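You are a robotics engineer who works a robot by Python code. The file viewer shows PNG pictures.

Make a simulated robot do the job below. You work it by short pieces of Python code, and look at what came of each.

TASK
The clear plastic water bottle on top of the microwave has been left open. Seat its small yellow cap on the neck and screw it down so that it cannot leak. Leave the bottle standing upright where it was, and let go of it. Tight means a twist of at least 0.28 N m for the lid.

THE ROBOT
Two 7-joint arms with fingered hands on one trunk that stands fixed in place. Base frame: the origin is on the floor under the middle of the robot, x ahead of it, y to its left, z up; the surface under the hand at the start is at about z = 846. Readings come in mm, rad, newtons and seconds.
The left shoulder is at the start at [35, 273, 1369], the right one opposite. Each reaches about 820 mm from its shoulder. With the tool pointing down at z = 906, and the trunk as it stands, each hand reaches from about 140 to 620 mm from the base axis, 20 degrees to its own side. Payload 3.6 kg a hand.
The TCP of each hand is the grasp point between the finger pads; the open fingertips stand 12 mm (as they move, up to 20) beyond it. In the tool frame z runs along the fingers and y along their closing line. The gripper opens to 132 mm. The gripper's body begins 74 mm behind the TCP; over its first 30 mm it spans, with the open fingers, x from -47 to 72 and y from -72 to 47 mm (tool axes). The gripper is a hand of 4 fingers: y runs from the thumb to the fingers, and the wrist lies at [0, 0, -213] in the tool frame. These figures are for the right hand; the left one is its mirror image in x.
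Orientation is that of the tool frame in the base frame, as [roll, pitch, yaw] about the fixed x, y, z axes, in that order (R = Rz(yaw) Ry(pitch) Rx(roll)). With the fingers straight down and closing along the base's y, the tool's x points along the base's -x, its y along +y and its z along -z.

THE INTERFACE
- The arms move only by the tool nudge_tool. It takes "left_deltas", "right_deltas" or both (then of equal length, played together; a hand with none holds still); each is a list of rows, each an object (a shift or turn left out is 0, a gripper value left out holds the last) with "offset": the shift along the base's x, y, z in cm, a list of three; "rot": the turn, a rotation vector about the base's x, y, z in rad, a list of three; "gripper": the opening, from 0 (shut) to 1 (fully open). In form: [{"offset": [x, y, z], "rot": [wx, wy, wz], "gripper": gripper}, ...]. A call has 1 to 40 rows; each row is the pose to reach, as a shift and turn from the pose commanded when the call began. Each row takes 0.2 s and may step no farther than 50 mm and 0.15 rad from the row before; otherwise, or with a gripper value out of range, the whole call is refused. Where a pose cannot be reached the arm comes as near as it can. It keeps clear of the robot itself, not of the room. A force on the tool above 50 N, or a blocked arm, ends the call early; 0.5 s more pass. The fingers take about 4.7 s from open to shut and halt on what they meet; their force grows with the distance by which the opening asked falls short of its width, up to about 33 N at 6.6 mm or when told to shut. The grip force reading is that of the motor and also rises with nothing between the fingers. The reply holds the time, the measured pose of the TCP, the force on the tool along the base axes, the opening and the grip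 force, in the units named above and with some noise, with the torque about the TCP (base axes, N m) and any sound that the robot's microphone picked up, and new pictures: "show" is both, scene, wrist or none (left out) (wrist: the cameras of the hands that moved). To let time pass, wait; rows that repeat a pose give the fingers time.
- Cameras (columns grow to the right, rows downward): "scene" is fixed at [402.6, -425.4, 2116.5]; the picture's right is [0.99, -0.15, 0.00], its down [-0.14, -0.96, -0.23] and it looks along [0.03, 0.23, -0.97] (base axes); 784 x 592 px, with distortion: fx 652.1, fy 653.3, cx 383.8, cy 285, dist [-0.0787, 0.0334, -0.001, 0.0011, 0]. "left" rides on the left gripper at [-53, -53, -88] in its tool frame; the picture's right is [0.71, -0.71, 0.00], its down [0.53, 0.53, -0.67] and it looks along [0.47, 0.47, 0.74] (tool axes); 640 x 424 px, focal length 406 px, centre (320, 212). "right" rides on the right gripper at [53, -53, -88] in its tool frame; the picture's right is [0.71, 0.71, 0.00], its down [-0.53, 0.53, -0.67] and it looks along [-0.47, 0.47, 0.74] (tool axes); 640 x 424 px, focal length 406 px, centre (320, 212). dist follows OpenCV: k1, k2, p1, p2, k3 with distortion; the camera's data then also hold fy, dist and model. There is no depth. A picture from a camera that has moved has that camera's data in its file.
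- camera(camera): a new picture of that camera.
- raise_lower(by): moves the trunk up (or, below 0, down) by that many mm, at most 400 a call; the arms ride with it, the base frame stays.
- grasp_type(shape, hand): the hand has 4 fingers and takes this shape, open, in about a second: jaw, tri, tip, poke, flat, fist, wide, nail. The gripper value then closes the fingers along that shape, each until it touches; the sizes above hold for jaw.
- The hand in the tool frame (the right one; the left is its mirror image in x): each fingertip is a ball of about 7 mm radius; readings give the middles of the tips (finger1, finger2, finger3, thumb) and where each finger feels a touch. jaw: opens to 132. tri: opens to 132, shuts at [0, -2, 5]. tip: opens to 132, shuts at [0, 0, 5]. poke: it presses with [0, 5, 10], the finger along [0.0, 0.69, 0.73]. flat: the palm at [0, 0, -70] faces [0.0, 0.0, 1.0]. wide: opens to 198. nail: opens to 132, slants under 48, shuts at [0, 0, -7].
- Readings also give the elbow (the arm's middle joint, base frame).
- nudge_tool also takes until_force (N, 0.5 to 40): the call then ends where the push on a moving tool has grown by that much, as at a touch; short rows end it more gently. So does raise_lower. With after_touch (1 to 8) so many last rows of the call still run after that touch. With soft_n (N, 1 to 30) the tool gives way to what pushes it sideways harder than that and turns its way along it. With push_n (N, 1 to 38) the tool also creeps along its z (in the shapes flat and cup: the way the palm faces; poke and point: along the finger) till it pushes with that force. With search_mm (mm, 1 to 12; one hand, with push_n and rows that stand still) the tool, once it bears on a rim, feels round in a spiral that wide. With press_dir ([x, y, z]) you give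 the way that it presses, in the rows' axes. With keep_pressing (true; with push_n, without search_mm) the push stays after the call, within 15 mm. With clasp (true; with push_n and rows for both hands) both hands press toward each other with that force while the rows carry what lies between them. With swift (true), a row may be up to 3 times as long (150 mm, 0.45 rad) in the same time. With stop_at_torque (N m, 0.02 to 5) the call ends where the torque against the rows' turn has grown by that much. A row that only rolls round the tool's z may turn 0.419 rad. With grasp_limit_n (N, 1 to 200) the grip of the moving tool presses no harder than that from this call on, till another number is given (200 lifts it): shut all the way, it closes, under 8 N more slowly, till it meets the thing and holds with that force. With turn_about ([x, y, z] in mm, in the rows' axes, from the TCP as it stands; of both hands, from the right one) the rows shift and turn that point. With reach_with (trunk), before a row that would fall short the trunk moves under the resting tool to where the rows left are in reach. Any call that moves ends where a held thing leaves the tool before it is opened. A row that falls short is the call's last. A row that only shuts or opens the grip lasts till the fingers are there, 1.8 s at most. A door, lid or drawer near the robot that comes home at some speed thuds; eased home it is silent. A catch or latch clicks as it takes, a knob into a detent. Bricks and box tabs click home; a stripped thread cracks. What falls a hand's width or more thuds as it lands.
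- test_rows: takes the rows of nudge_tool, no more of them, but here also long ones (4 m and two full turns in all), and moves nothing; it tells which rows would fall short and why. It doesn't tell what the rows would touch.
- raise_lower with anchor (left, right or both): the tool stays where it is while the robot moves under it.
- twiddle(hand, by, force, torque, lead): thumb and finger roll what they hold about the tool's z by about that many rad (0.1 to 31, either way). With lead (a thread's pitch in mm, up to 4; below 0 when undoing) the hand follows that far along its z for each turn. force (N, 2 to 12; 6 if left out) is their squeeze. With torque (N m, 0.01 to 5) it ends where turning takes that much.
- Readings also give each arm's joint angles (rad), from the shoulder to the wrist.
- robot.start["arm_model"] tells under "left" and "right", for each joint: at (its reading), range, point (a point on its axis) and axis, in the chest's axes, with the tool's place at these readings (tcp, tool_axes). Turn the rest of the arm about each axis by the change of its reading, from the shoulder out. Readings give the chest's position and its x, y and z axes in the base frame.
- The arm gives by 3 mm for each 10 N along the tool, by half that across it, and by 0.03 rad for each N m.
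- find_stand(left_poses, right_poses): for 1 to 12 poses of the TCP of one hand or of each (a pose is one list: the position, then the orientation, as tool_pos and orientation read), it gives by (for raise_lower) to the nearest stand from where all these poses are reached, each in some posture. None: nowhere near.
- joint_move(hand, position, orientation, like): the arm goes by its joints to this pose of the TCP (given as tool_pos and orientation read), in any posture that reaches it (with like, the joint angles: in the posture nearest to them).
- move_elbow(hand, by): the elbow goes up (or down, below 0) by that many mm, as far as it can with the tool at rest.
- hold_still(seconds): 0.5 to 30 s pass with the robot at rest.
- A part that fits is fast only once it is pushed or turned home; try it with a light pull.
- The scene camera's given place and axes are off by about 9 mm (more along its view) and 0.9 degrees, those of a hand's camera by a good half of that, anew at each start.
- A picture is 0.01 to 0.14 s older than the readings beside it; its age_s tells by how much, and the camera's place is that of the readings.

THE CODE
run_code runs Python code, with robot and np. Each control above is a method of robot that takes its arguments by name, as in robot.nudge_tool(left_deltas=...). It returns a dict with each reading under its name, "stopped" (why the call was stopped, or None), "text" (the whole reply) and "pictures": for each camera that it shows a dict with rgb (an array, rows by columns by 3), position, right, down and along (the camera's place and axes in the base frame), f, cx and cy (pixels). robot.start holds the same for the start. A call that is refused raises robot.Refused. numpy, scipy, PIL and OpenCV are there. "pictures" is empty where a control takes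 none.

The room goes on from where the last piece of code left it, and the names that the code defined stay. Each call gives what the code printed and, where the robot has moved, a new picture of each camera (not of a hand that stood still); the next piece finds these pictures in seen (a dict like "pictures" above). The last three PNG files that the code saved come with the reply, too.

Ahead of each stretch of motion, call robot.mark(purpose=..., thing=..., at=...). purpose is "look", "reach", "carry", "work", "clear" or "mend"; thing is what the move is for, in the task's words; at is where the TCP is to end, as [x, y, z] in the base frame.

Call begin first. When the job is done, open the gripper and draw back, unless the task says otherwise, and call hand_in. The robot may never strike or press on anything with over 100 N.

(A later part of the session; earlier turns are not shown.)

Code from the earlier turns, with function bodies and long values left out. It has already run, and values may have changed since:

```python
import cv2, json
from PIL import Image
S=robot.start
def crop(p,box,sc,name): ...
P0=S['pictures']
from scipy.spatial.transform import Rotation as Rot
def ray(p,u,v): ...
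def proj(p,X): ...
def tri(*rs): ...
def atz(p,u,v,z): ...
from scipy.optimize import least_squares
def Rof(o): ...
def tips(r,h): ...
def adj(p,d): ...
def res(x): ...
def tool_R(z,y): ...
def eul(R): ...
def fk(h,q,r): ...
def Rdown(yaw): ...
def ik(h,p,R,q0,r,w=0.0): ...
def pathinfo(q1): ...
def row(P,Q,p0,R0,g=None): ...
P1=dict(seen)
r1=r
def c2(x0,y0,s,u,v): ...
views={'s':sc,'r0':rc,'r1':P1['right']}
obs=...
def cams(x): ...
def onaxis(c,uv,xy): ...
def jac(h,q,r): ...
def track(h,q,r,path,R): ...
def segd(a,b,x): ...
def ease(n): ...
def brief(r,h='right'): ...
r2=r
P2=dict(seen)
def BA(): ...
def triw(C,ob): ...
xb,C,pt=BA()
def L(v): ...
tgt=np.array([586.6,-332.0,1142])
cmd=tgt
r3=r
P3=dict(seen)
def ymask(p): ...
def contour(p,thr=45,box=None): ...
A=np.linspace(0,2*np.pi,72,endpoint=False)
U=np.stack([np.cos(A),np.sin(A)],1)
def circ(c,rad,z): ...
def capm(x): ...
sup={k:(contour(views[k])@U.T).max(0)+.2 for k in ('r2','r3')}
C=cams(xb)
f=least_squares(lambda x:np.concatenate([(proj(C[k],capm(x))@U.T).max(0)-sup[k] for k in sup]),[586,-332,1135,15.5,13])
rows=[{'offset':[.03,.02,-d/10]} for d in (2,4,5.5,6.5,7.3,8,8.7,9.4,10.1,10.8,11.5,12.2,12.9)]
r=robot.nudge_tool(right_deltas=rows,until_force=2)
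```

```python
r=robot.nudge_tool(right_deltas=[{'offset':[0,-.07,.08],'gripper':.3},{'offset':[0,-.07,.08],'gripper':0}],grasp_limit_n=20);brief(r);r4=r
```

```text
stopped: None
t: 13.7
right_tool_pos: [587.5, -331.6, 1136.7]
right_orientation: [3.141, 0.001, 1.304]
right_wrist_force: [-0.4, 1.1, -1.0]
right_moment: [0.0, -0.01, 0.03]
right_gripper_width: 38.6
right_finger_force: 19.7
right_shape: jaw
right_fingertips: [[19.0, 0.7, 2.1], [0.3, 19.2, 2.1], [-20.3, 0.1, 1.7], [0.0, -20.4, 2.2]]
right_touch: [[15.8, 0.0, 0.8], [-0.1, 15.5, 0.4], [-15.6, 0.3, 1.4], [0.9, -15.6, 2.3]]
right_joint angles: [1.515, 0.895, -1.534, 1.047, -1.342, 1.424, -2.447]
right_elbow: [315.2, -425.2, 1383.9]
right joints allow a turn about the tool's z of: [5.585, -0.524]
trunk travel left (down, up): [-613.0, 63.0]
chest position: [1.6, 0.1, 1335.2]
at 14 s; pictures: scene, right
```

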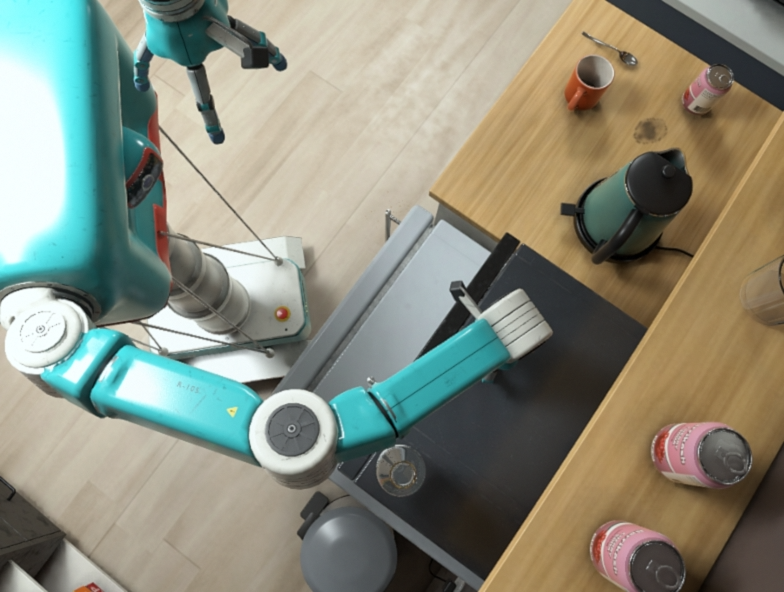

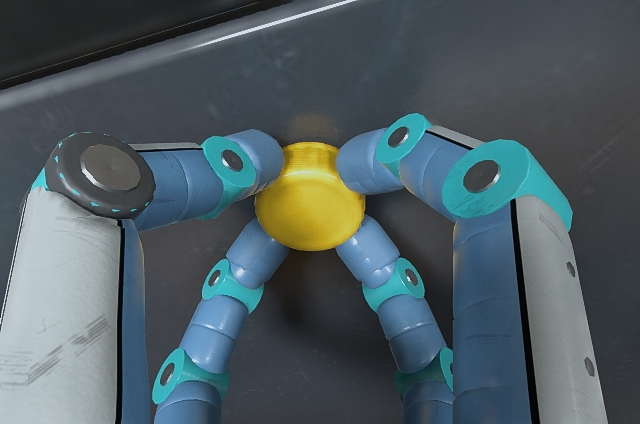

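```python
P4=dict(seen)
def toolcam(p,rr):
    c=adj(p,xb[6:12]);R=Rof(rr['right_orientation']);q=dict(c)
    q['position']=R.T@(c['position']-np.array(rr['right_tool_pos']))
    for k in ('right','down','along'):q[k]=R.T@c[k]
    return q
def capT(x):
    M=np.r_[circ([0,0],15.48,13.97),circ([0,0],15.48,1.5),circ([0,0],14.28,0)]
    return M@Rot.from_rotvec([x[3],x[4],0]).as_matrix().T+x[:3]
def overlay(p,c,Xs,box,s,name):
    im=cv2.resize(np.asarray(p['rgb']).astype(np.uint8)[box[1]:box[3],box[0]:box[2]],None,fx=s,fy=s,interpolation=cv2.INTER_CUBIC)
    for u,v in proj(c,Xs): cv2.circle(im,(int((u+.5-box[0])*s),int((v+.5-box[1])*s)),1,(255,0,0),-1)
    Image.fromarray(im).save(name)
tc=toolcam(P4['right'],r4)
crop(P4['right'],(220,110,400,280),6,'a.png')
overlay(P4['right'],tc,capT(np.array([-.6,-.6,0,0,0])),(220,110,400,280),6,'b.png')
```

```text
at 14 s; pictures: a.png, b.png
```

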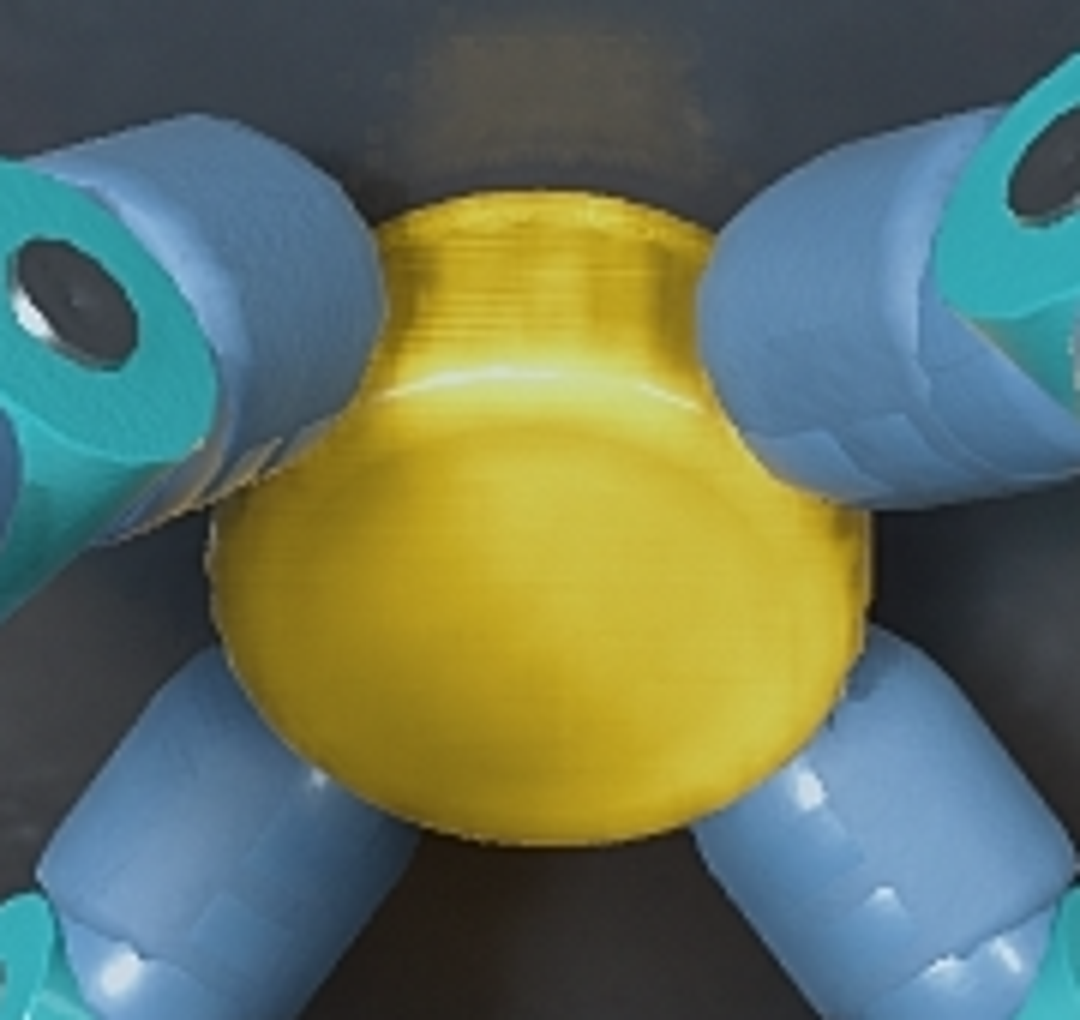

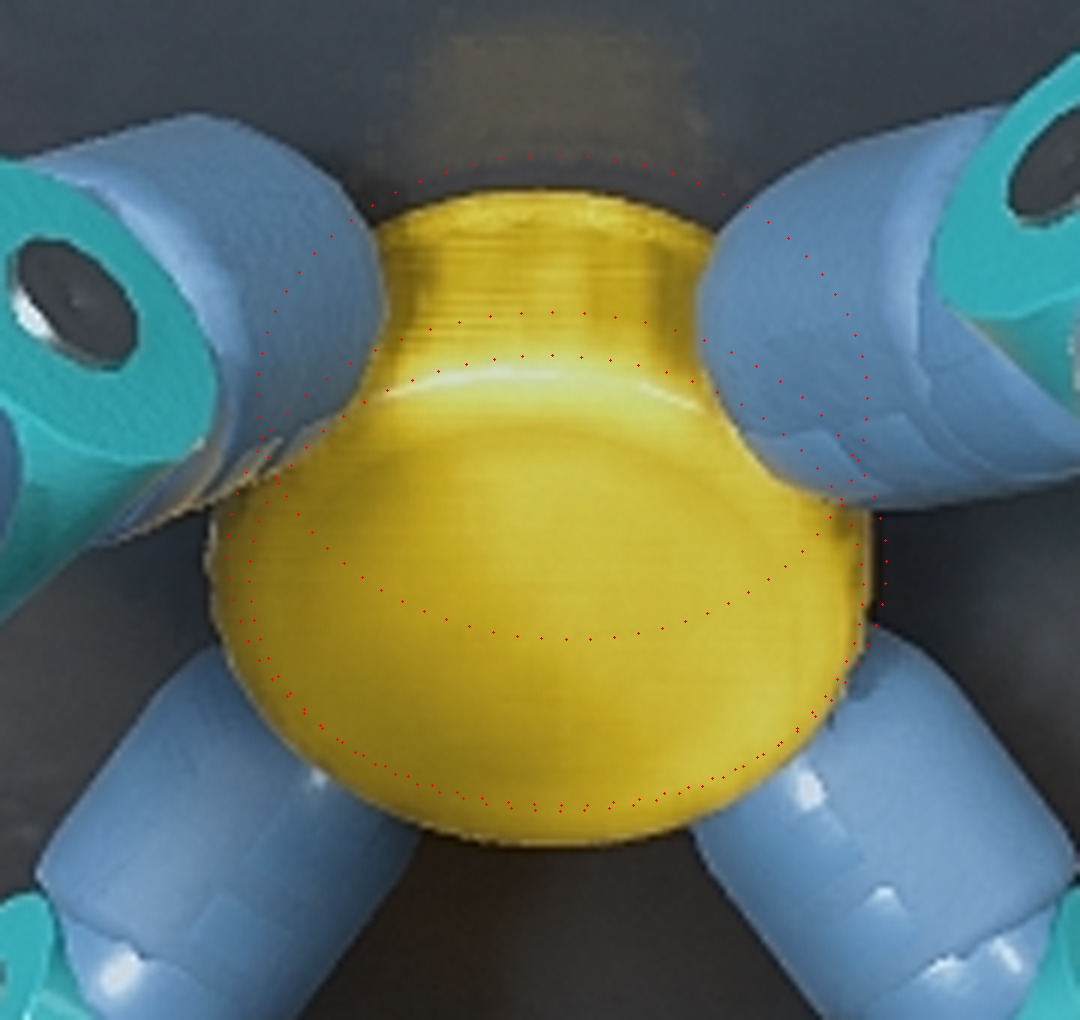

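```python
sel=(A<=np.pi+.05)|(abs(A-1.5*np.pi)<.36)
def fitcap(p,rr,tilt=True):
    tc=toolcam(p,rr);sp=(contour(p)@U.T).max(0)+.2
    f=least_squares(lambda x:np.r_[((proj(tc,capT(x))@U.T).max(0)-sp)[sel],x[3:]/(.2 if tilt else .001)],[0,0,-2,0,0.],x_scale=[1,1,1,.01,.01]);return f.x,f.fun.std()
print(fitcap(P4['right'],r4),fitcap(P4['right'],r4,False),fitcap(P3['right'],r3))
def bez(Ps,ts):
    from math import comb
    n=len(Ps)-1;return np.array([sum(comb(n,i)*t**i*(1-t)**(n-i)*np.array(Ps[i],float) for i in range(n+1)) for t in ts])
cmd=np.array([587.0,-332.3,1135.8]);tgt=np.array([426,-481.8,1396])
path=bez([cmd,cmd+[0,0,190],[530,-385,1420],tgt],ease(18))
print(path.round(),np.linalg.norm(np.diff(path,axis=0),axis=1).max())
rows=[{'offset':L((p-cmd)/10)} for p in path]
t=robot.test_rows(right_deltas=rows)['text'];print(t);assert 'every row' in t
robot.mark(purpose='carry',thing='small yellow cap',at=[426,-482,1343])
r=robot.nudge_tool(right_deltas=rows);cmd=tgt;brief(r);r5=r
```

```text
(array([-1.909, -0.406,  0.081, -0.098, -0.074]), np.float64(0.2705252861329426)) (array([-1.924, -0.18 , -1.016, -0.   , -0.   ]), np.float64(0.6736337671476305)) (array([ 0.222,  0.648,  8.887, -0.054, -0.069]), np.float64(0.20931080535039076))
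[[ 587. -332. 1141.]
 [ 587. -332. 1155.]
 [ 586. -333. 1176.]
 [ 584. -335. 1203.]
 [ 581. -338. 1233.]
 [ 576. -343. 1264.]
 [ 568. -350. 1294.]
 [ 558. -359. 1322.]
 [ 546. -371. 1346.]
 [ 531. -384. 1366.]
 [ 515. -399. 1381.]
 [ 497. -416. 1391.]
 [ 480. -432. 1397.]
 [ 463. -447. 1399.]
 [ 448. -461. 1399.]
 [ 437. -472. 1398.]
 [ 429. -479. 1397.]
 [ 426. -482. 1396.]] 31.917574257219755
every row is in reach
right fingertips at the last pose, as now bent (base frame): [[431.0, -464.0, 1393.0], [444.0, -487.0, 1393.0], [421.0, -501.0, 1393.0], [407.0, -477.0, 1393.0]]
stopped: None
t: 17.6
right_tool_pos: [426.1, -481.6, 1395.7]
right_orientation: [-3.14, 0.0, 1.308]
right_wrist_force: [-0.2, -0.5, 0.0]
right_moment: [-0.01, -0.05, -0.03]
right_gripper_width: 37.8
right_finger_force: 20.3
right_shape: jaw
right_fingertips: [[19.0, 0.7, 2.1], [0.3, 19.2, 2.1], [-20.3, 0.1, 1.7], [0.0, -20.4, 2.2]]
right_touch: [[14.8, 0.3, 2.4], [0.3, 14.9, 1.8], [-15.1, 0.0, 2.0], [-0.1, -16.2, 1.3]]
right_joint angles: [1.89, 1.52, -1.421, 1.368, -1.23, 1.963, -2.583]
right_elbow: [166.6, -532.6, 1490.4]
right joints allow a turn about the tool's z of: [5.585, -0.349]
trunk travel left (down, up): [-613.0, 63.0]
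chest position: [1.3, -0.1, 1335.7]
at 18 s; pictures: scene, right
```

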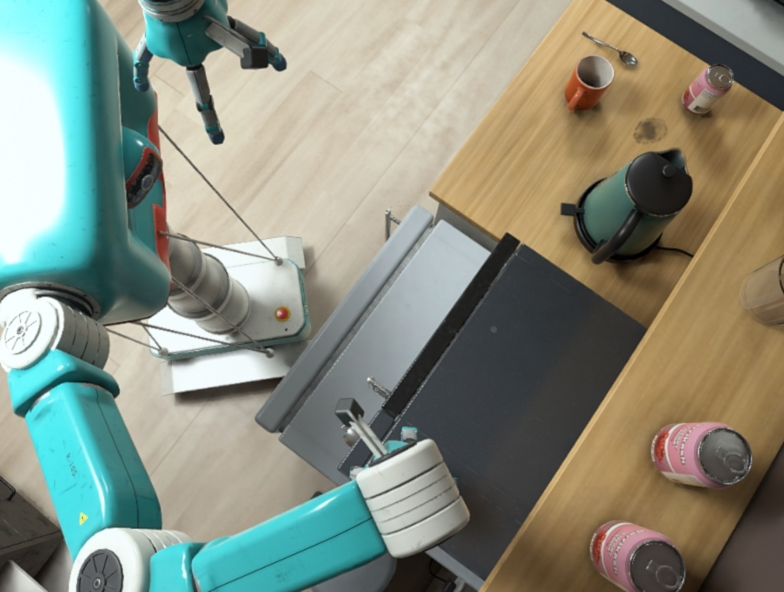

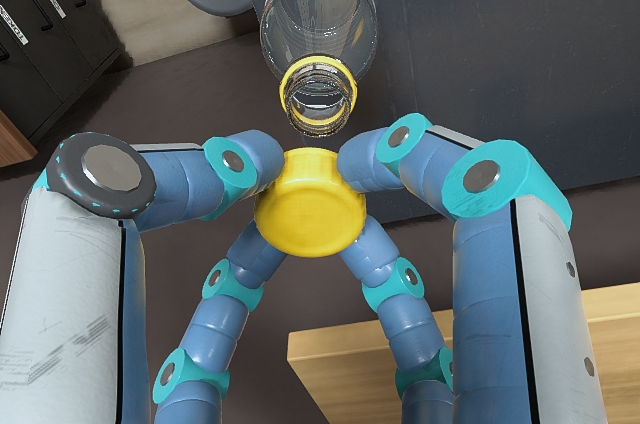

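```python
P5=dict(seen);views['r5']=P5['right']
print(fitcap(P5['right'],r5),fitcap(P5['right'],r5,False))
crop(P5['right'],(220,110,400,280),6,'a.png')
C=cams(xb)
overlay(P5['right'],C['r5'],np.r_[circ(pt['ring'],16.4,pt['ring'][2]),circ(pt['ring'],12.5,1336)],(260,40,380,160),9,'b.png')
```

```text
(array([-19.568,  28.325, -38.524,  -0.308,   0.109]), np.float64(3.819749342525323)) (array([-15.759,  27.857, -40.809,  -0.004,   0.   ]), np.float64(6.327265592117327))
at 18 s; pictures: a.png, b.png
```

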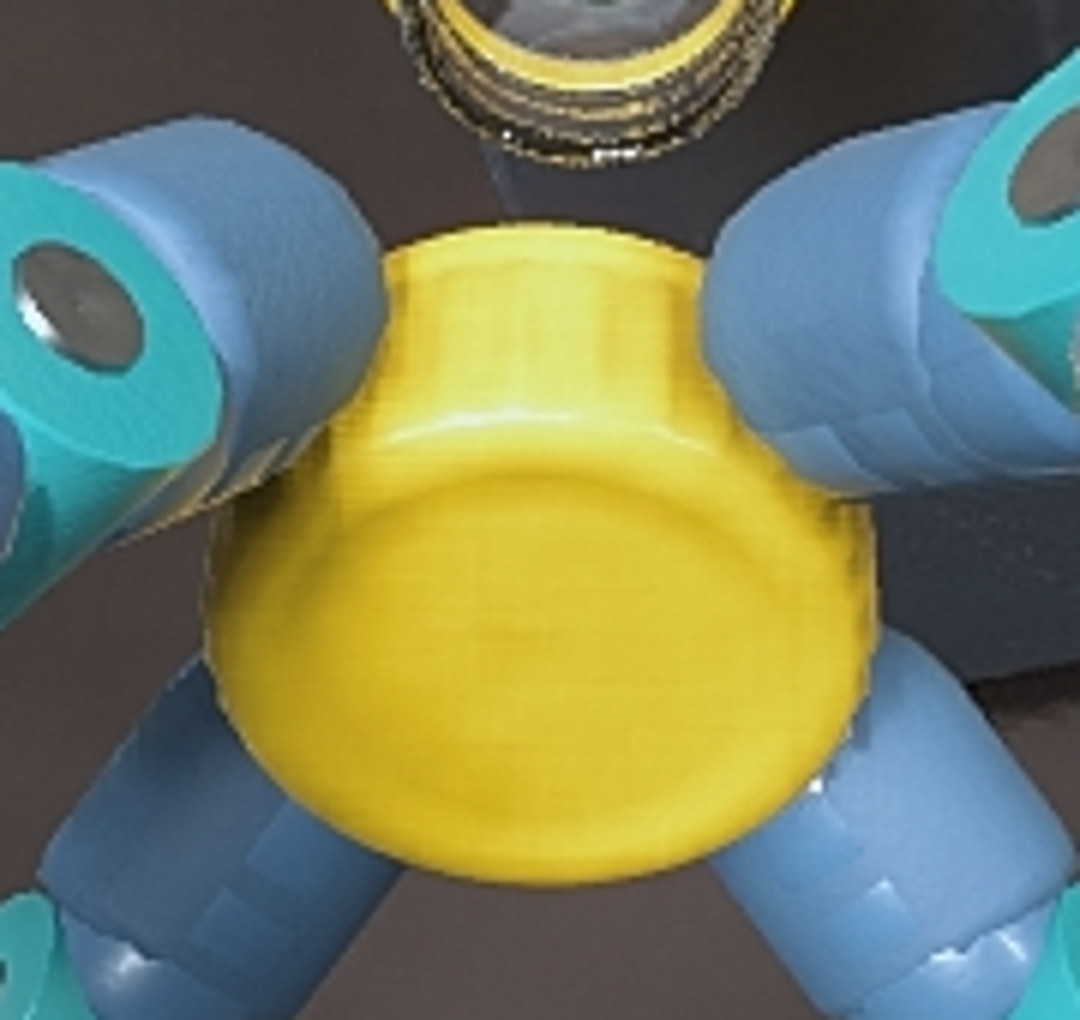

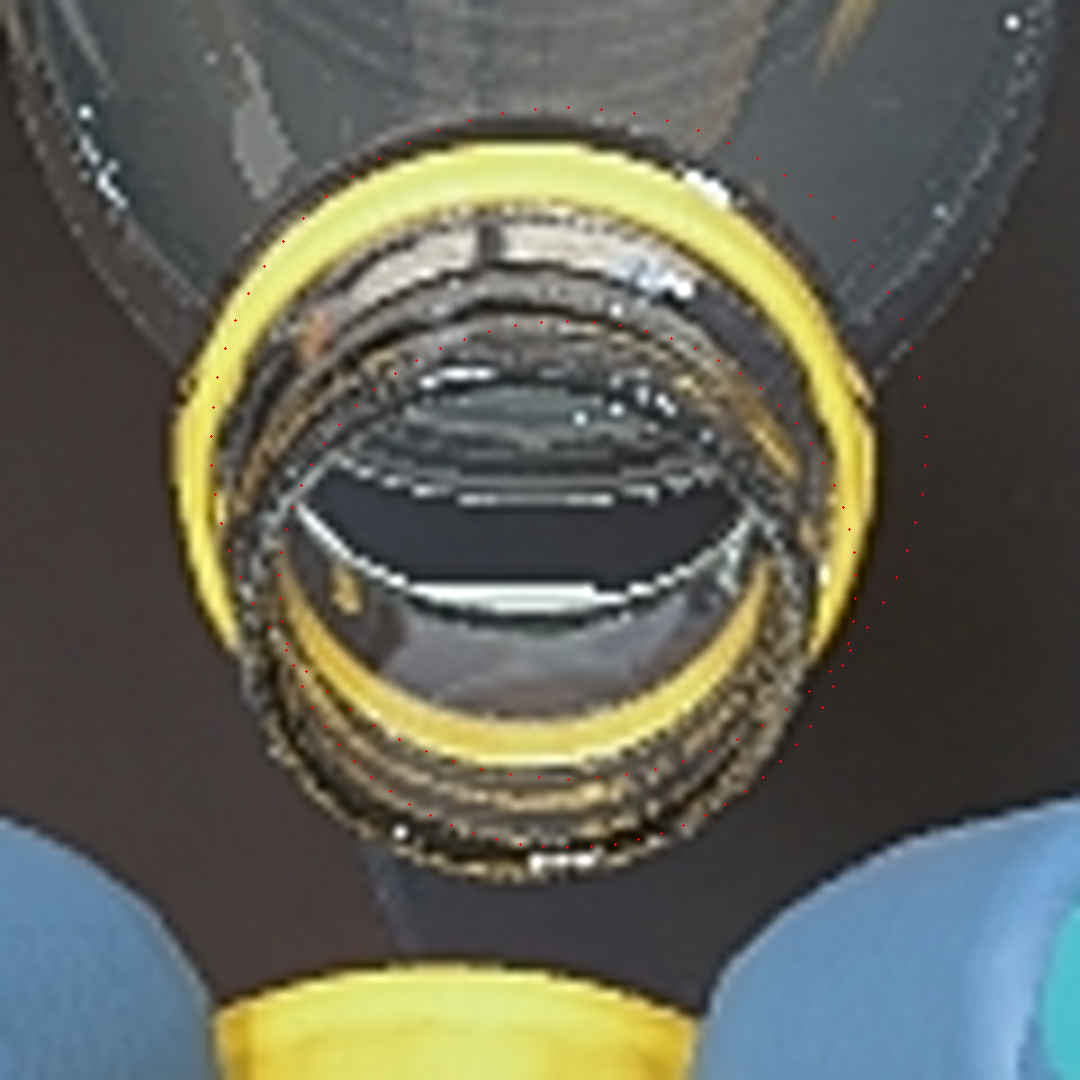

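```python
def contour(p,thr=45,at=(312,200)):
    m=(ymask(p)>thr).astype(np.uint8);m=cv2.morphologyEx(m,cv2.MORPH_OPEN,np.ones((3,3),np.uint8));m=cv2.morphologyEx(m,cv2.MORPH_CLOSE,np.ones((3,3),np.uint8))
    cs,_=cv2.findContours(m,cv2.RETR_EXTERNAL,cv2.CHAIN_APPROX_NONE)
    return max(cs,key=lambda c:cv2.pointPolygonTest(c,at,True))[:,0].astype(float)
obs['ring']['r5']=c2(260,40,9,526,466)
obs['lip']={'r5':c2(260,40,9,523,613),'r1':c2(200,80,6,413,1232)}
obs['cap']['r3']=c2(200,80,5,581,562)
obs['shelf']={'r1':(261,397),'r5':(287,362)}
xb,C,pt=BA()
print(fitcap(P5['right'],r5),fitcap(P5['right'],r5,False));print(fitcap(P4['right'],r4),fitcap(P4['right'],r4,False));print(fitcap(P3['right'],r3))
c=C['r5']
print('ring dia',np.linalg.norm(atz(c,*c2(260,40,9,173,466),pt['ring'][2])-atz(c,*c2(260,40,9,879,466),pt['ring'][2])))
print('lip dia',np.linalg.norm(atz(c,*c2(260,40,9,237,613),pt['lip'][2])-atz(c,*c2(260,40,9,812,613),pt['lip'][2])))
overlay(P5['right'],toolcam(P5['right'],r5),capT(fitcap(P5['right'],r5)[0]),(220,110,400,280),6,'a.png')
overlay(P5['right'],C['r5'],np.r_[circ(pt['ring'],16.,pt['ring'][2]),circ(pt['ring'],12.5,pt['lip'][2])],(260,40,380,160),9,'b.png')
```

```text
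[ 6.006  2.407 -5.546 -0.009  0.008  0.012  3.361 -4.211  1.813 -0.011 -0.009 -0.001  0.965  1.371] 18.468793761384685
cap [ 586.8 -333.2 1133. ] [1.6, 1.4, 0.9, 0.2, 0.1]
spot [ 606.7 -304.7 1119.2] [1.2, 1.0, 0.6, 0.2]
c1 [ 659.6 -153.9 1115.4] [0.4, 0.4]
c2 [ 677.9 -175.3 1118.3] [1.0, 1.0]
cc [585.2  33.1 846.1] [2.6, 2.9]
fr [599.2 -27.7 838.1] [0.6, 0.7]
mug [949.3 199.6 946.5] [0.9, 1.4]
ring [ 424.9 -483.3 1322.1] [0.9, 0.9, 0.3]
m1 [ 334.9 -473.2 1118.8] [0.7, 0.4]
m2 [ 354.3 -492.4 1118.6] [0.5, 0.3]
m3 [ 429.9 -416.  1118.5] [0.5, 0.3]
lip [ 425.5 -484.5 1333.5] [0.3, 1.0]
shelf [ 498.5 -658.  1344.7] [0.4, 0.1]
(array([-3.245, -1.969, -3.868, -0.062, -0.067]), np.float64(0.2902285741226117)) (array([-3.247, -1.963, -4.783, -0.   , -0.   ]), np.float64(0.5847747769000917))
(array([-2.051, -0.176,  0.366, -0.098, -0.073]), np.float64(0.26894173029559193)) (array([-2.068,  0.053, -0.718, -0.   , -0.   ]), np.float64(0.668617143879038))
(array([ 0.084,  0.875,  9.171, -0.053, -0.068]), np.float64(0.20794716210295539))
ring dia 32.68014196963717
lip dia 25.436455932102387
at 18 s; pictures: a.png, b.png
```

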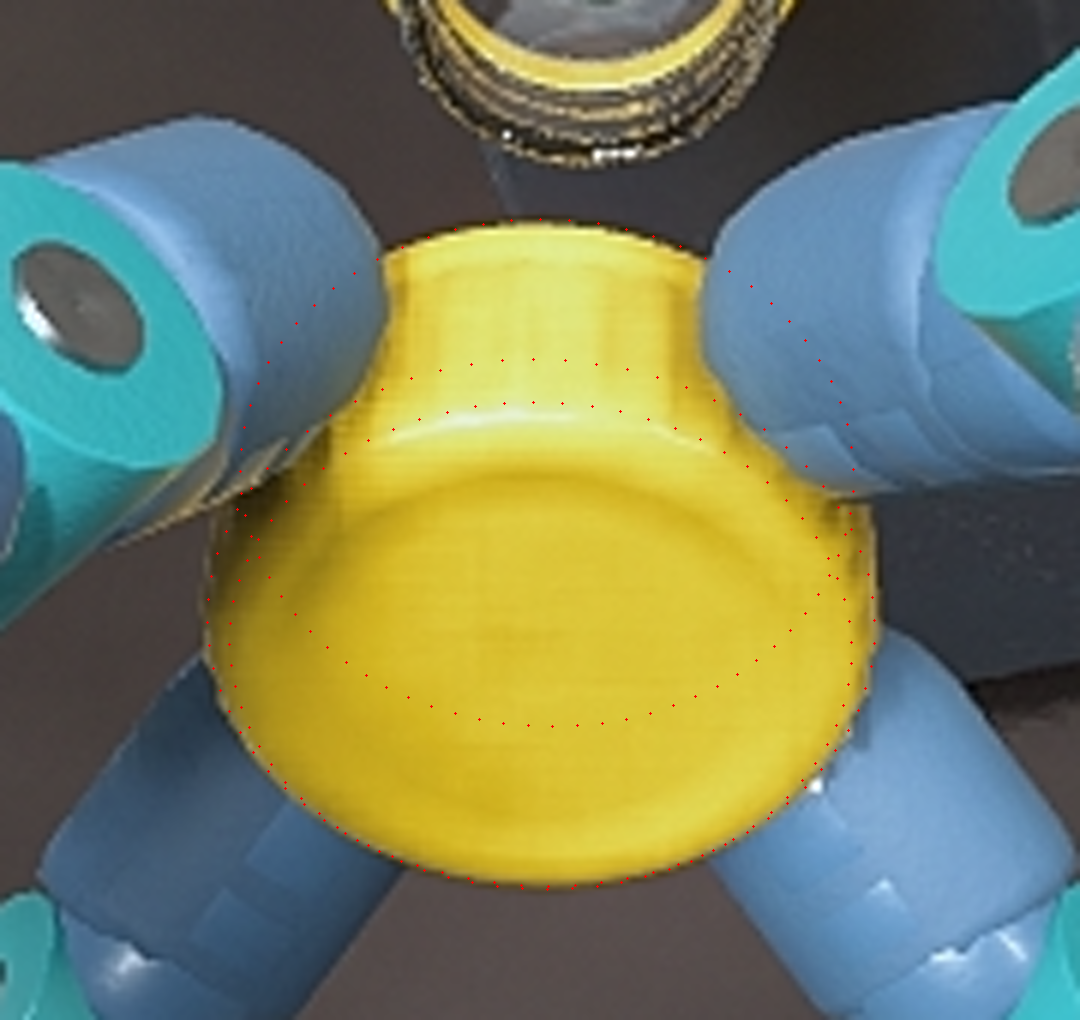

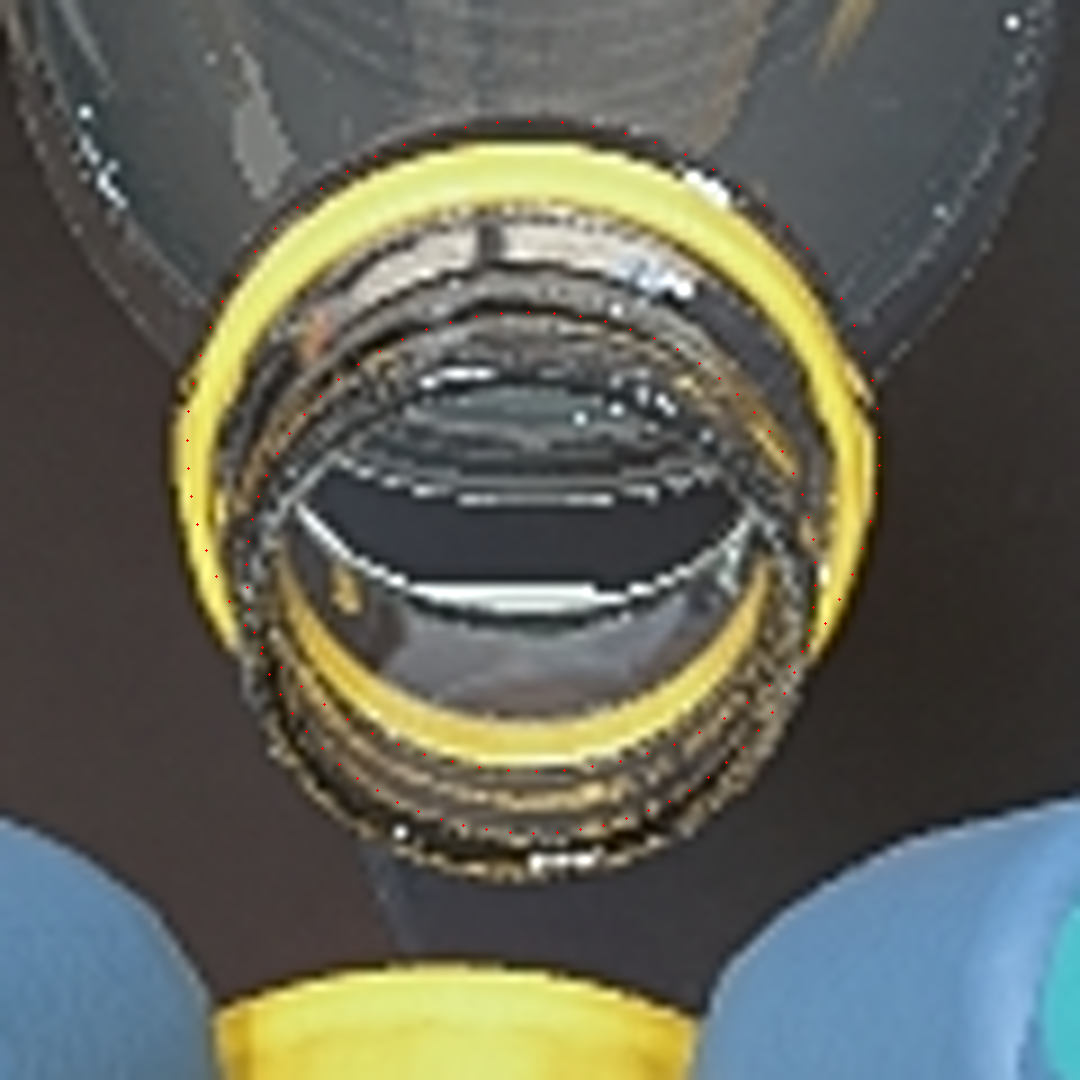

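```python
def camtool(p,rr):
    R=Rof(rr['right_orientation']);return R.T@(np.array(p['position'])-np.array(rr['right_tool_pos'])),R.T@np.stack([p['right'],p['down'],p['along']],1)
for P,rr in ((P0,S),(P1,r1),(P2,r2),(P3,r3),(P4,r4),(P5,r5)): a,b=camtool(P['right'],rr);print(a,b.T.ravel())
k=robot.camera(camera='right');print(k['text']);print({a:b for a,b in k['pictures']['right'].items() if a!='rgb'},P5['right']['position'])
print((contour(k['pictures']['right'])@U.T).max(0)[::18],(contour(P5['right'])@U.T).max(0)[::18])
```

```text
[ 54.556 -54.68  -88.578] [ 0.707  0.707 -0.    -0.526  0.526 -0.669 -0.473  0.473  0.744]
[ 51.777 -53.309 -89.383] [ 0.708  0.706  0.001 -0.525  0.528 -0.668 -0.472  0.472  0.744]
[ 52.235 -52.398 -88.483] [ 0.709  0.705  0.001 -0.524  0.528 -0.668 -0.471  0.473  0.744]
[ 52.919 -53.503 -88.068] [ 0.708  0.706  0.001 -0.524  0.527 -0.669 -0.473  0.473  0.744]
[ 51.901 -53.24  -88.084] [ 0.709  0.706  0.002 -0.524  0.528 -0.668 -0.473  0.473  0.744]
[ 50.709 -55.309 -88.912] [ 0.706  0.708 -0.002 -0.526  0.523 -0.67  -0.474  0.475  0.742]
taken
{'position': array([ 386. , -418.3, 1484.7]), 'right': array([0.867, 0.498, 0.001]), 'down': array([ 0.37 , -0.644,  0.67 ]), 'along': array([ 0.334, -0.58 , -0.743]), 'f': 406.0, 'cx': 320.0, 'cy': 212.0, 'age_s': 0.049} [ 386.  -418.3 1484.7]
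[ 365.  257. -255. -147.] [ 365.  257. -255. -147.]
at 18 s; pictures: none, as the robot has not moved
```

```python
r=robot.hold_still(seconds=.5);brief(r);r5b=r
k=robot.camera(camera='right')['pictures']['right'];print(k['position'],camtool(k,r)[0])
print((contour(k)@U.T).max(0)[::18])
```

```text
stopped: None
t: 18.1
right_tool_pos: [426.0, -481.4, 1395.6]
right_orientation: [-3.141, 0.001, 1.306]
right_wrist_force: [0.2, 0.9, 0.0]
right_mean force: [0.19, 0.12, -0.28]
right_moment: [-0.01, -0.01, 0.02]
right_gripper_width: 37.8
right_finger_force: 20.3
right_shape: jaw
right_fingertips: [[19.0, 0.7, 2.1], [0.3, 19.2, 2.1], [-20.3, 0.1, 1.7], [0.0, -20.4, 2.2]]
right_touch: [[15.3, -0.2, 1.7], [-0.1, 15.5, 2.3], [-16.2, -0.9, 1.9], [-0.7, -16.0, 1.9]]
right_joint angles: [1.89, 1.52, -1.421, 1.368, -1.23, 1.965, -2.581]
right_elbow: [166.8, -529.7, 1492.1]
trunk travel left (down, up): [-613.0, 63.0]
chest position: [1.3, -0.0, 1335.7]
[ 386.1 -418.1 1484.7] [ 50.562 -55.129 -89.118]
[ 365.  257. -255. -147.]
at 18 s; pictures: scene
```

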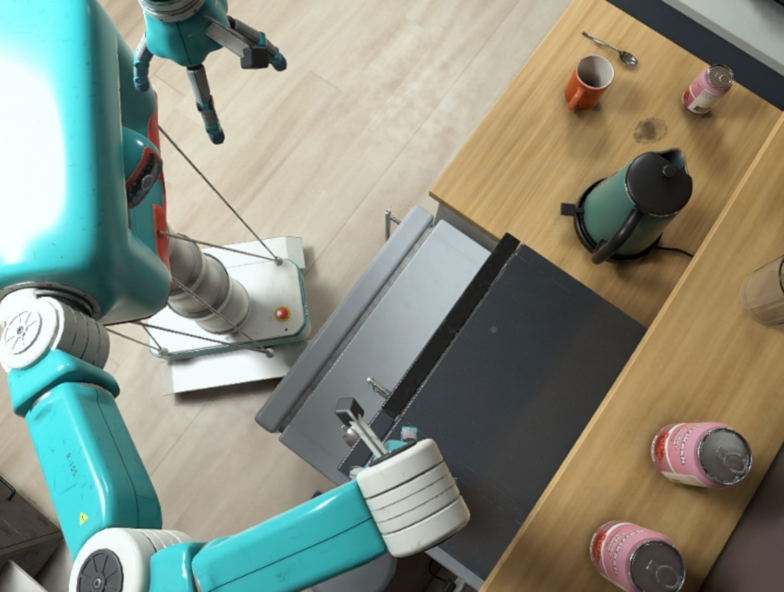

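```python
from scipy.ndimage import map_coordinates
def ringedge(p,c0,rmin,rmax,angs):
    Y=ymask(p);out=[]
    for a in angs:
        rr=np.arange(rmin,rmax,.1);v=map_coordinates(Y,[c0[1]+rr*np.sin(a),c0[0]+rr*np.cos(a)],order=1)
        i=v.argmax()
        if v[i]<45: continue
        th=(v[i]+v[-8:].mean())/2;j=i+np.argmax(v[i:]<th);out.append([c0[0]+rr[j]*np.cos(a),c0[1]+rr[j]*np.sin(a)])
    return np.array(out)
E={'r5':ringedge(views['r5'],obs['ring']['r5'],28,45,np.radians(np.arange(165,376,5))),
   'r1':ringedge(views['r1'],obs['ring']['r1'],9,24,np.radians(np.arange(170,371,10))),
   's':ringedge(views['s'],obs['ring']['s'],10,18,np.radians(np.arange(0,360,15)))}
def hulld(P2d,pts):
    h=cv2.convexHull(P2d.astype(np.float32));return np.array([cv2.pointPolygonTest(h,(float(a),float(b)),True) for a,b in pts])
def sdist(P2d,pts): return (pts@U.T-(P2d@U.T).max(0)).max(1)
def ringm(x): return np.r_[circ(x,x[3],x[2]+1),circ(x,x[3],x[2]-1)]
for ks in (('r5','r1','s'),('r5','r1'),('r5','s')):
    f=least_squares(lambda x:np.concatenate([sdist(proj(C[k],ringm(x)),E[k]) for k in ks]),[425,-483,1322,16.2]);print(ks,f.x,f.fun.std())
    if len(ks)==3: RING=f.x
x,_=fitcap(P5['right'],r5,False)
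capb=np.array(r5['right_tool_pos'])+Rof(r5['right_orientation'])@(x[:3]+[0,0,13.97]);print('cap bottom',capb)
print('lip',onaxis(C['r5'],obs['lip']['r5'],RING))
# tool axis as the camera gives it
pc=P5['right'];Rt=Rof(r5b['right_orientation']);print('tcp by cam',pc['position']-Rt@[53,-53,-88.4], 'finger centre', pc['position']-Rt@[53.6,-52.4,-88.4])
```

```text
('r5', 'r1', 's') [ 425.545 -485.027 1320.589   16.2  ] 0.9093798741481358
('r5', 'r1') [ 425.917 -485.901 1319.205   16.394] 0.37010632722134196
('r5', 's') [ 424.668 -483.496 1324.99    15.97 ] 0.7255543835036111
cap bottom [ 423.347 -484.222 1386.516]
lip (array([ 425.524, -485.038, 1332.494]), [0.0, 0.0])
tcp by cam [ 423.208 -483.395 1396.322] finger centre [ 422.472 -483.817 1396.323]
at 18 s; pictures: none, as the robot has not moved
```

```python
d=np.array([2.4,-.9,-45.])
r=robot.nudge_tool(right_deltas=[{'offset':L(d*a/10)} for a in ease(6)]);cmd=cmd+d;brief(r);r6=r
P6={'right':robot.camera(camera='right')['pictures']['right']};views['r6']=P6['right'];C=cams(xb)
print(P6['right']['position'],camtool(P6['right'],r6)[0])
overlay(P6['right'],C['r6'],np.r_[ringm(RING),circ(RING,12.7,1332.5)],(240,70,390,200),8,'b.png')
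```

```text
stopped: None
t: 19.6
right_tool_pos: [428.5, -482.8, 1350.4]
right_orientation: [-3.141, 0.001, 1.306]
right_wrist_force: [0.5, 0.0, 0.2]
right_moment: [-0.02, 0.04, 0.02]
right_gripper_width: 37.8
right_finger_force: 20.3
right_shape: jaw
right_fingertips: [[19.0, 0.7, 2.1], [0.3, 19.2, 2.1], [-20.3, 0.1, 1.7], [0.0, -20.4, 2.2]]
right_touch: [[14.7, 0.5, 1.8], [0.7, 14.6, 1.7], [-15.8, -0.2, 2.1], [-1.4, -15.9, 2.4]]
right_joint angles: [1.796, 1.562, -1.429, 1.47, -1.232, 1.85, -2.56]
right_elbow: [158.3, -543.3, 1475.6]
right joints allow a turn about the tool's z of: [5.585, -0.349]
trunk travel left (down, up): [-613.0, 63.0]
chest position: [1.4, -0.0, 1335.7]
[ 390.4 -418.2 1438.1] [ 52.289 -53.731 -87.721]
at 20 s; pictures: scene, right, b.png
```

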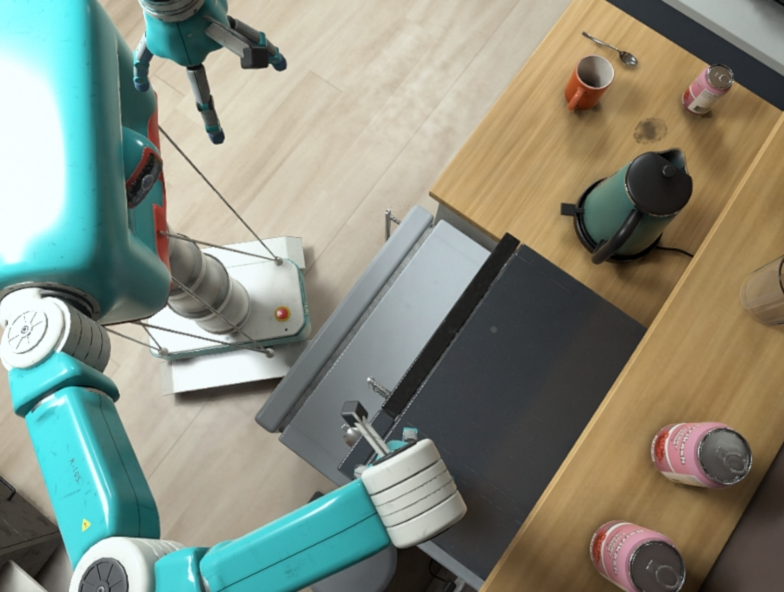

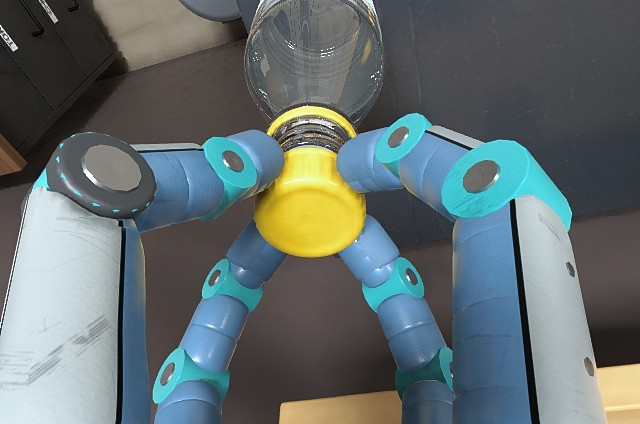

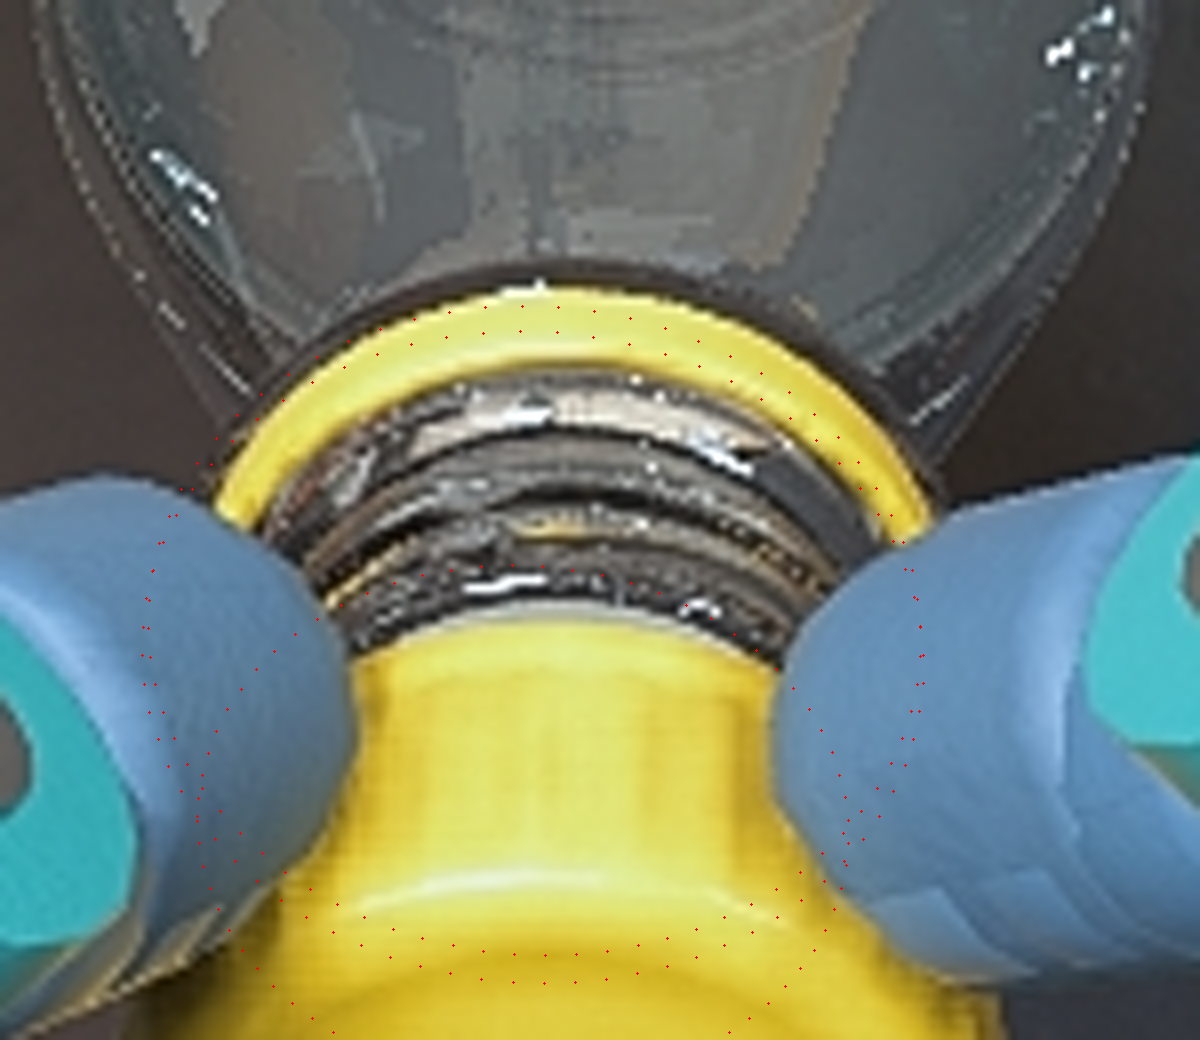

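```python
RC=np.array([[.7071,.7071,0],[-.526,.526,-.6683],[-.4726,.4726,.7438]]).T
def handcam(p,rr):
    R=Rof(rr['right_orientation']);q=dict(p);q['position']=np.array(rr['right_tool_pos'])+R@[53,-53,-88.4]
    q['right'],q['down'],q['along']=(R@RC).T;return q
for k,P,rr in (('r0',P0,S),('r1',P1,r1),('r2',P2,r2),('r3',P3,r3),('r4',P4,r4),('r5',P5,r5b),('r6',P6,r6)): views[k]=handcam(P['right'],rr)
xb,C,pt=BA()
E['r6']=ringedge(views['r6'],(311,150),36,54,np.radians(np.arange(205,336,4)))
for ks in (('r5','r1','s','r6'),('r5','r1','r6'),('r5','r6'),('r5','s')):
    f=least_squares(lambda x:np.concatenate([sdist(proj(C[k],ringm(x)),E[k]) for k in ks]),[425,-483,1322,16.2]);print(ks,f.x,f.fun.std())
    if len(ks)==4: RING=f.x
f=least_squares(lambda x:np.concatenate([(proj(C[k],capm(x))@U.T).max(0)-sup[k] for k in sup]),[586,-332,1135,15.5,13]);print('cap',f.x,f.fun.std())
x,e=fitcap(views['r5'],r5b,False);print(x,fitcap(views['r5'],r5b),fitcap(views['r3'],r3))
capb=np.array(r6['right_tool_pos'])+Rof(r6['right_orientation'])@(x[:3]+[0,0,13.97]);print('cap bottom',capb)
print('lip',onaxis(C['r5'],obs['lip']['r5'],RING))
```

```text
[ 6.221  5.212 -3.513 -0.004  0.007  0.011  2.771 -3.639  0.88  -0.012 -0.006 -0.003  1.435  1.257] 12.812659498699153
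cap [ 585.5 -330.8 1137.9] [1.1, 1.1, 0.7, 0.5, 0.3]
spot [ 604.3 -302.8 1125.7] [0.9, 0.6, 0.8, 0.1]
c1 [ 658.2 -152.4 1120.1] [0.2, 0.2]
c2 [ 676.4 -173.6 1122.9] [0.8, 0.8]
cc [584.5  34.8 851. ] [2.1, 2.4]
fr [598.3 -25.9 843.7] [0.2, 0.2]
mug [947.1 201.9 950.7] [0.8, 1.3]
ring [ 426.5 -480.9 1323.7] [0.4, 0.1, 0.1]
m1 [ 336.4 -470.6 1122.4] [0.3, 0.2]
m2 [ 355.7 -489.6 1122.3] [0.2, 0.1]
m3 [ 430.5 -413.5 1122.7] [0.7, 0.4]
lip [ 427.1 -482.1 1335.1] [0.0, 0.0]
shelf [ 495.7 -644.6 1351.3] [1.0, 0.4]
('r5', 'r1', 's', 'r6') [ 427.226 -482.647 1322.711   15.985] 0.8747353892357482
('r5', 'r1', 'r6') [ 427.685 -483.524 1321.24    16.189] 0.5864301664254399
('r5', 'r6') [ 426.813 -481.807 1324.512   15.806] 0.3342640599792372
('r5', 's') [ 426.407 -480.967 1326.958   15.813] 0.6026520624973357
cap [ 585.382 -330.345 1139.874   14.976   13.227] 1.0742319047527016
[-0.992 -0.128 -5.224 -0.    -0.   ] (array([-0.987, -0.129, -4.322, -0.061, -0.066]), np.float64(0.2915145771682586)) (array([ 0.03 ,  1.12 ,  7.682, -0.055, -0.067]), np.float64(0.2081401435463425))
cap bottom [ 428.11  -483.731 1341.655]
lip (array([ 427.307, -482.604, 1334.117]), [0.1, 0.1])
at 20 s; pictures: none, as the robot has not moved
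```

```python
rows=[{'offset':[-.05,.09,-d/10]} for d in (2,4,5.5,6.5,7.5,8.5,9.5,10.5,11.5,12.4,13.2,14,14.8,15.6,16.4,17.2,18)]
r=robot.nudge_tool(right_deltas=rows,until_force=2.5);brief(r);r7=r
P7={'right':robot.camera(camera='right')['pictures']['right']}
crop(P7['right'],(220,20,400,280),5,'a.png')
```

```text
stopped: stopped in row 8 (right hand): the force on the tool changed by as much as was asked; the commanded pose now lies on the row's line, as far along as the tool got
t: 21.7
right_tool_pos: [428.1, -481.3, 1342.3]
right_orientation: [-3.141, 0.001, 1.306]
right_wrist_force: [0.3, -0.3, 2.1]
right_moment: [-0.03, 0.0, 0.01]
right_gripper_width: 37.6
right_finger_force: 19.9
right_shape: jaw
right_fingertips: [[19.0, 0.7, 2.1], [0.3, 19.2, 2.1], [-20.3, 0.1, 1.7], [0.0, -20.4, 2.2]]
right_touch: [[15.1, -0.5, 1.6], [-0.2, 15.0, 1.8], [-15.8, 0.8, 2.0], [0.1, -15.5, 1.9]]
right_joint angles: [1.78, 1.573, -1.429, 1.497, -1.232, 1.831, -2.55]
right_elbow: [156.1, -544.4, 1473.2]
right joints allow a turn about the tool's z of: [5.585, -0.349]
trunk travel left (down, up): [-613.0, 62.0]
chest position: [1.3, 0.1, 1335.7]
stopped in row 8 (right hand): the force on the tool changed by as much as was asked; the commanded pose now lies on the row's line, as far along as the tool got
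at 22 s; pictures: scene, right, a.png
```

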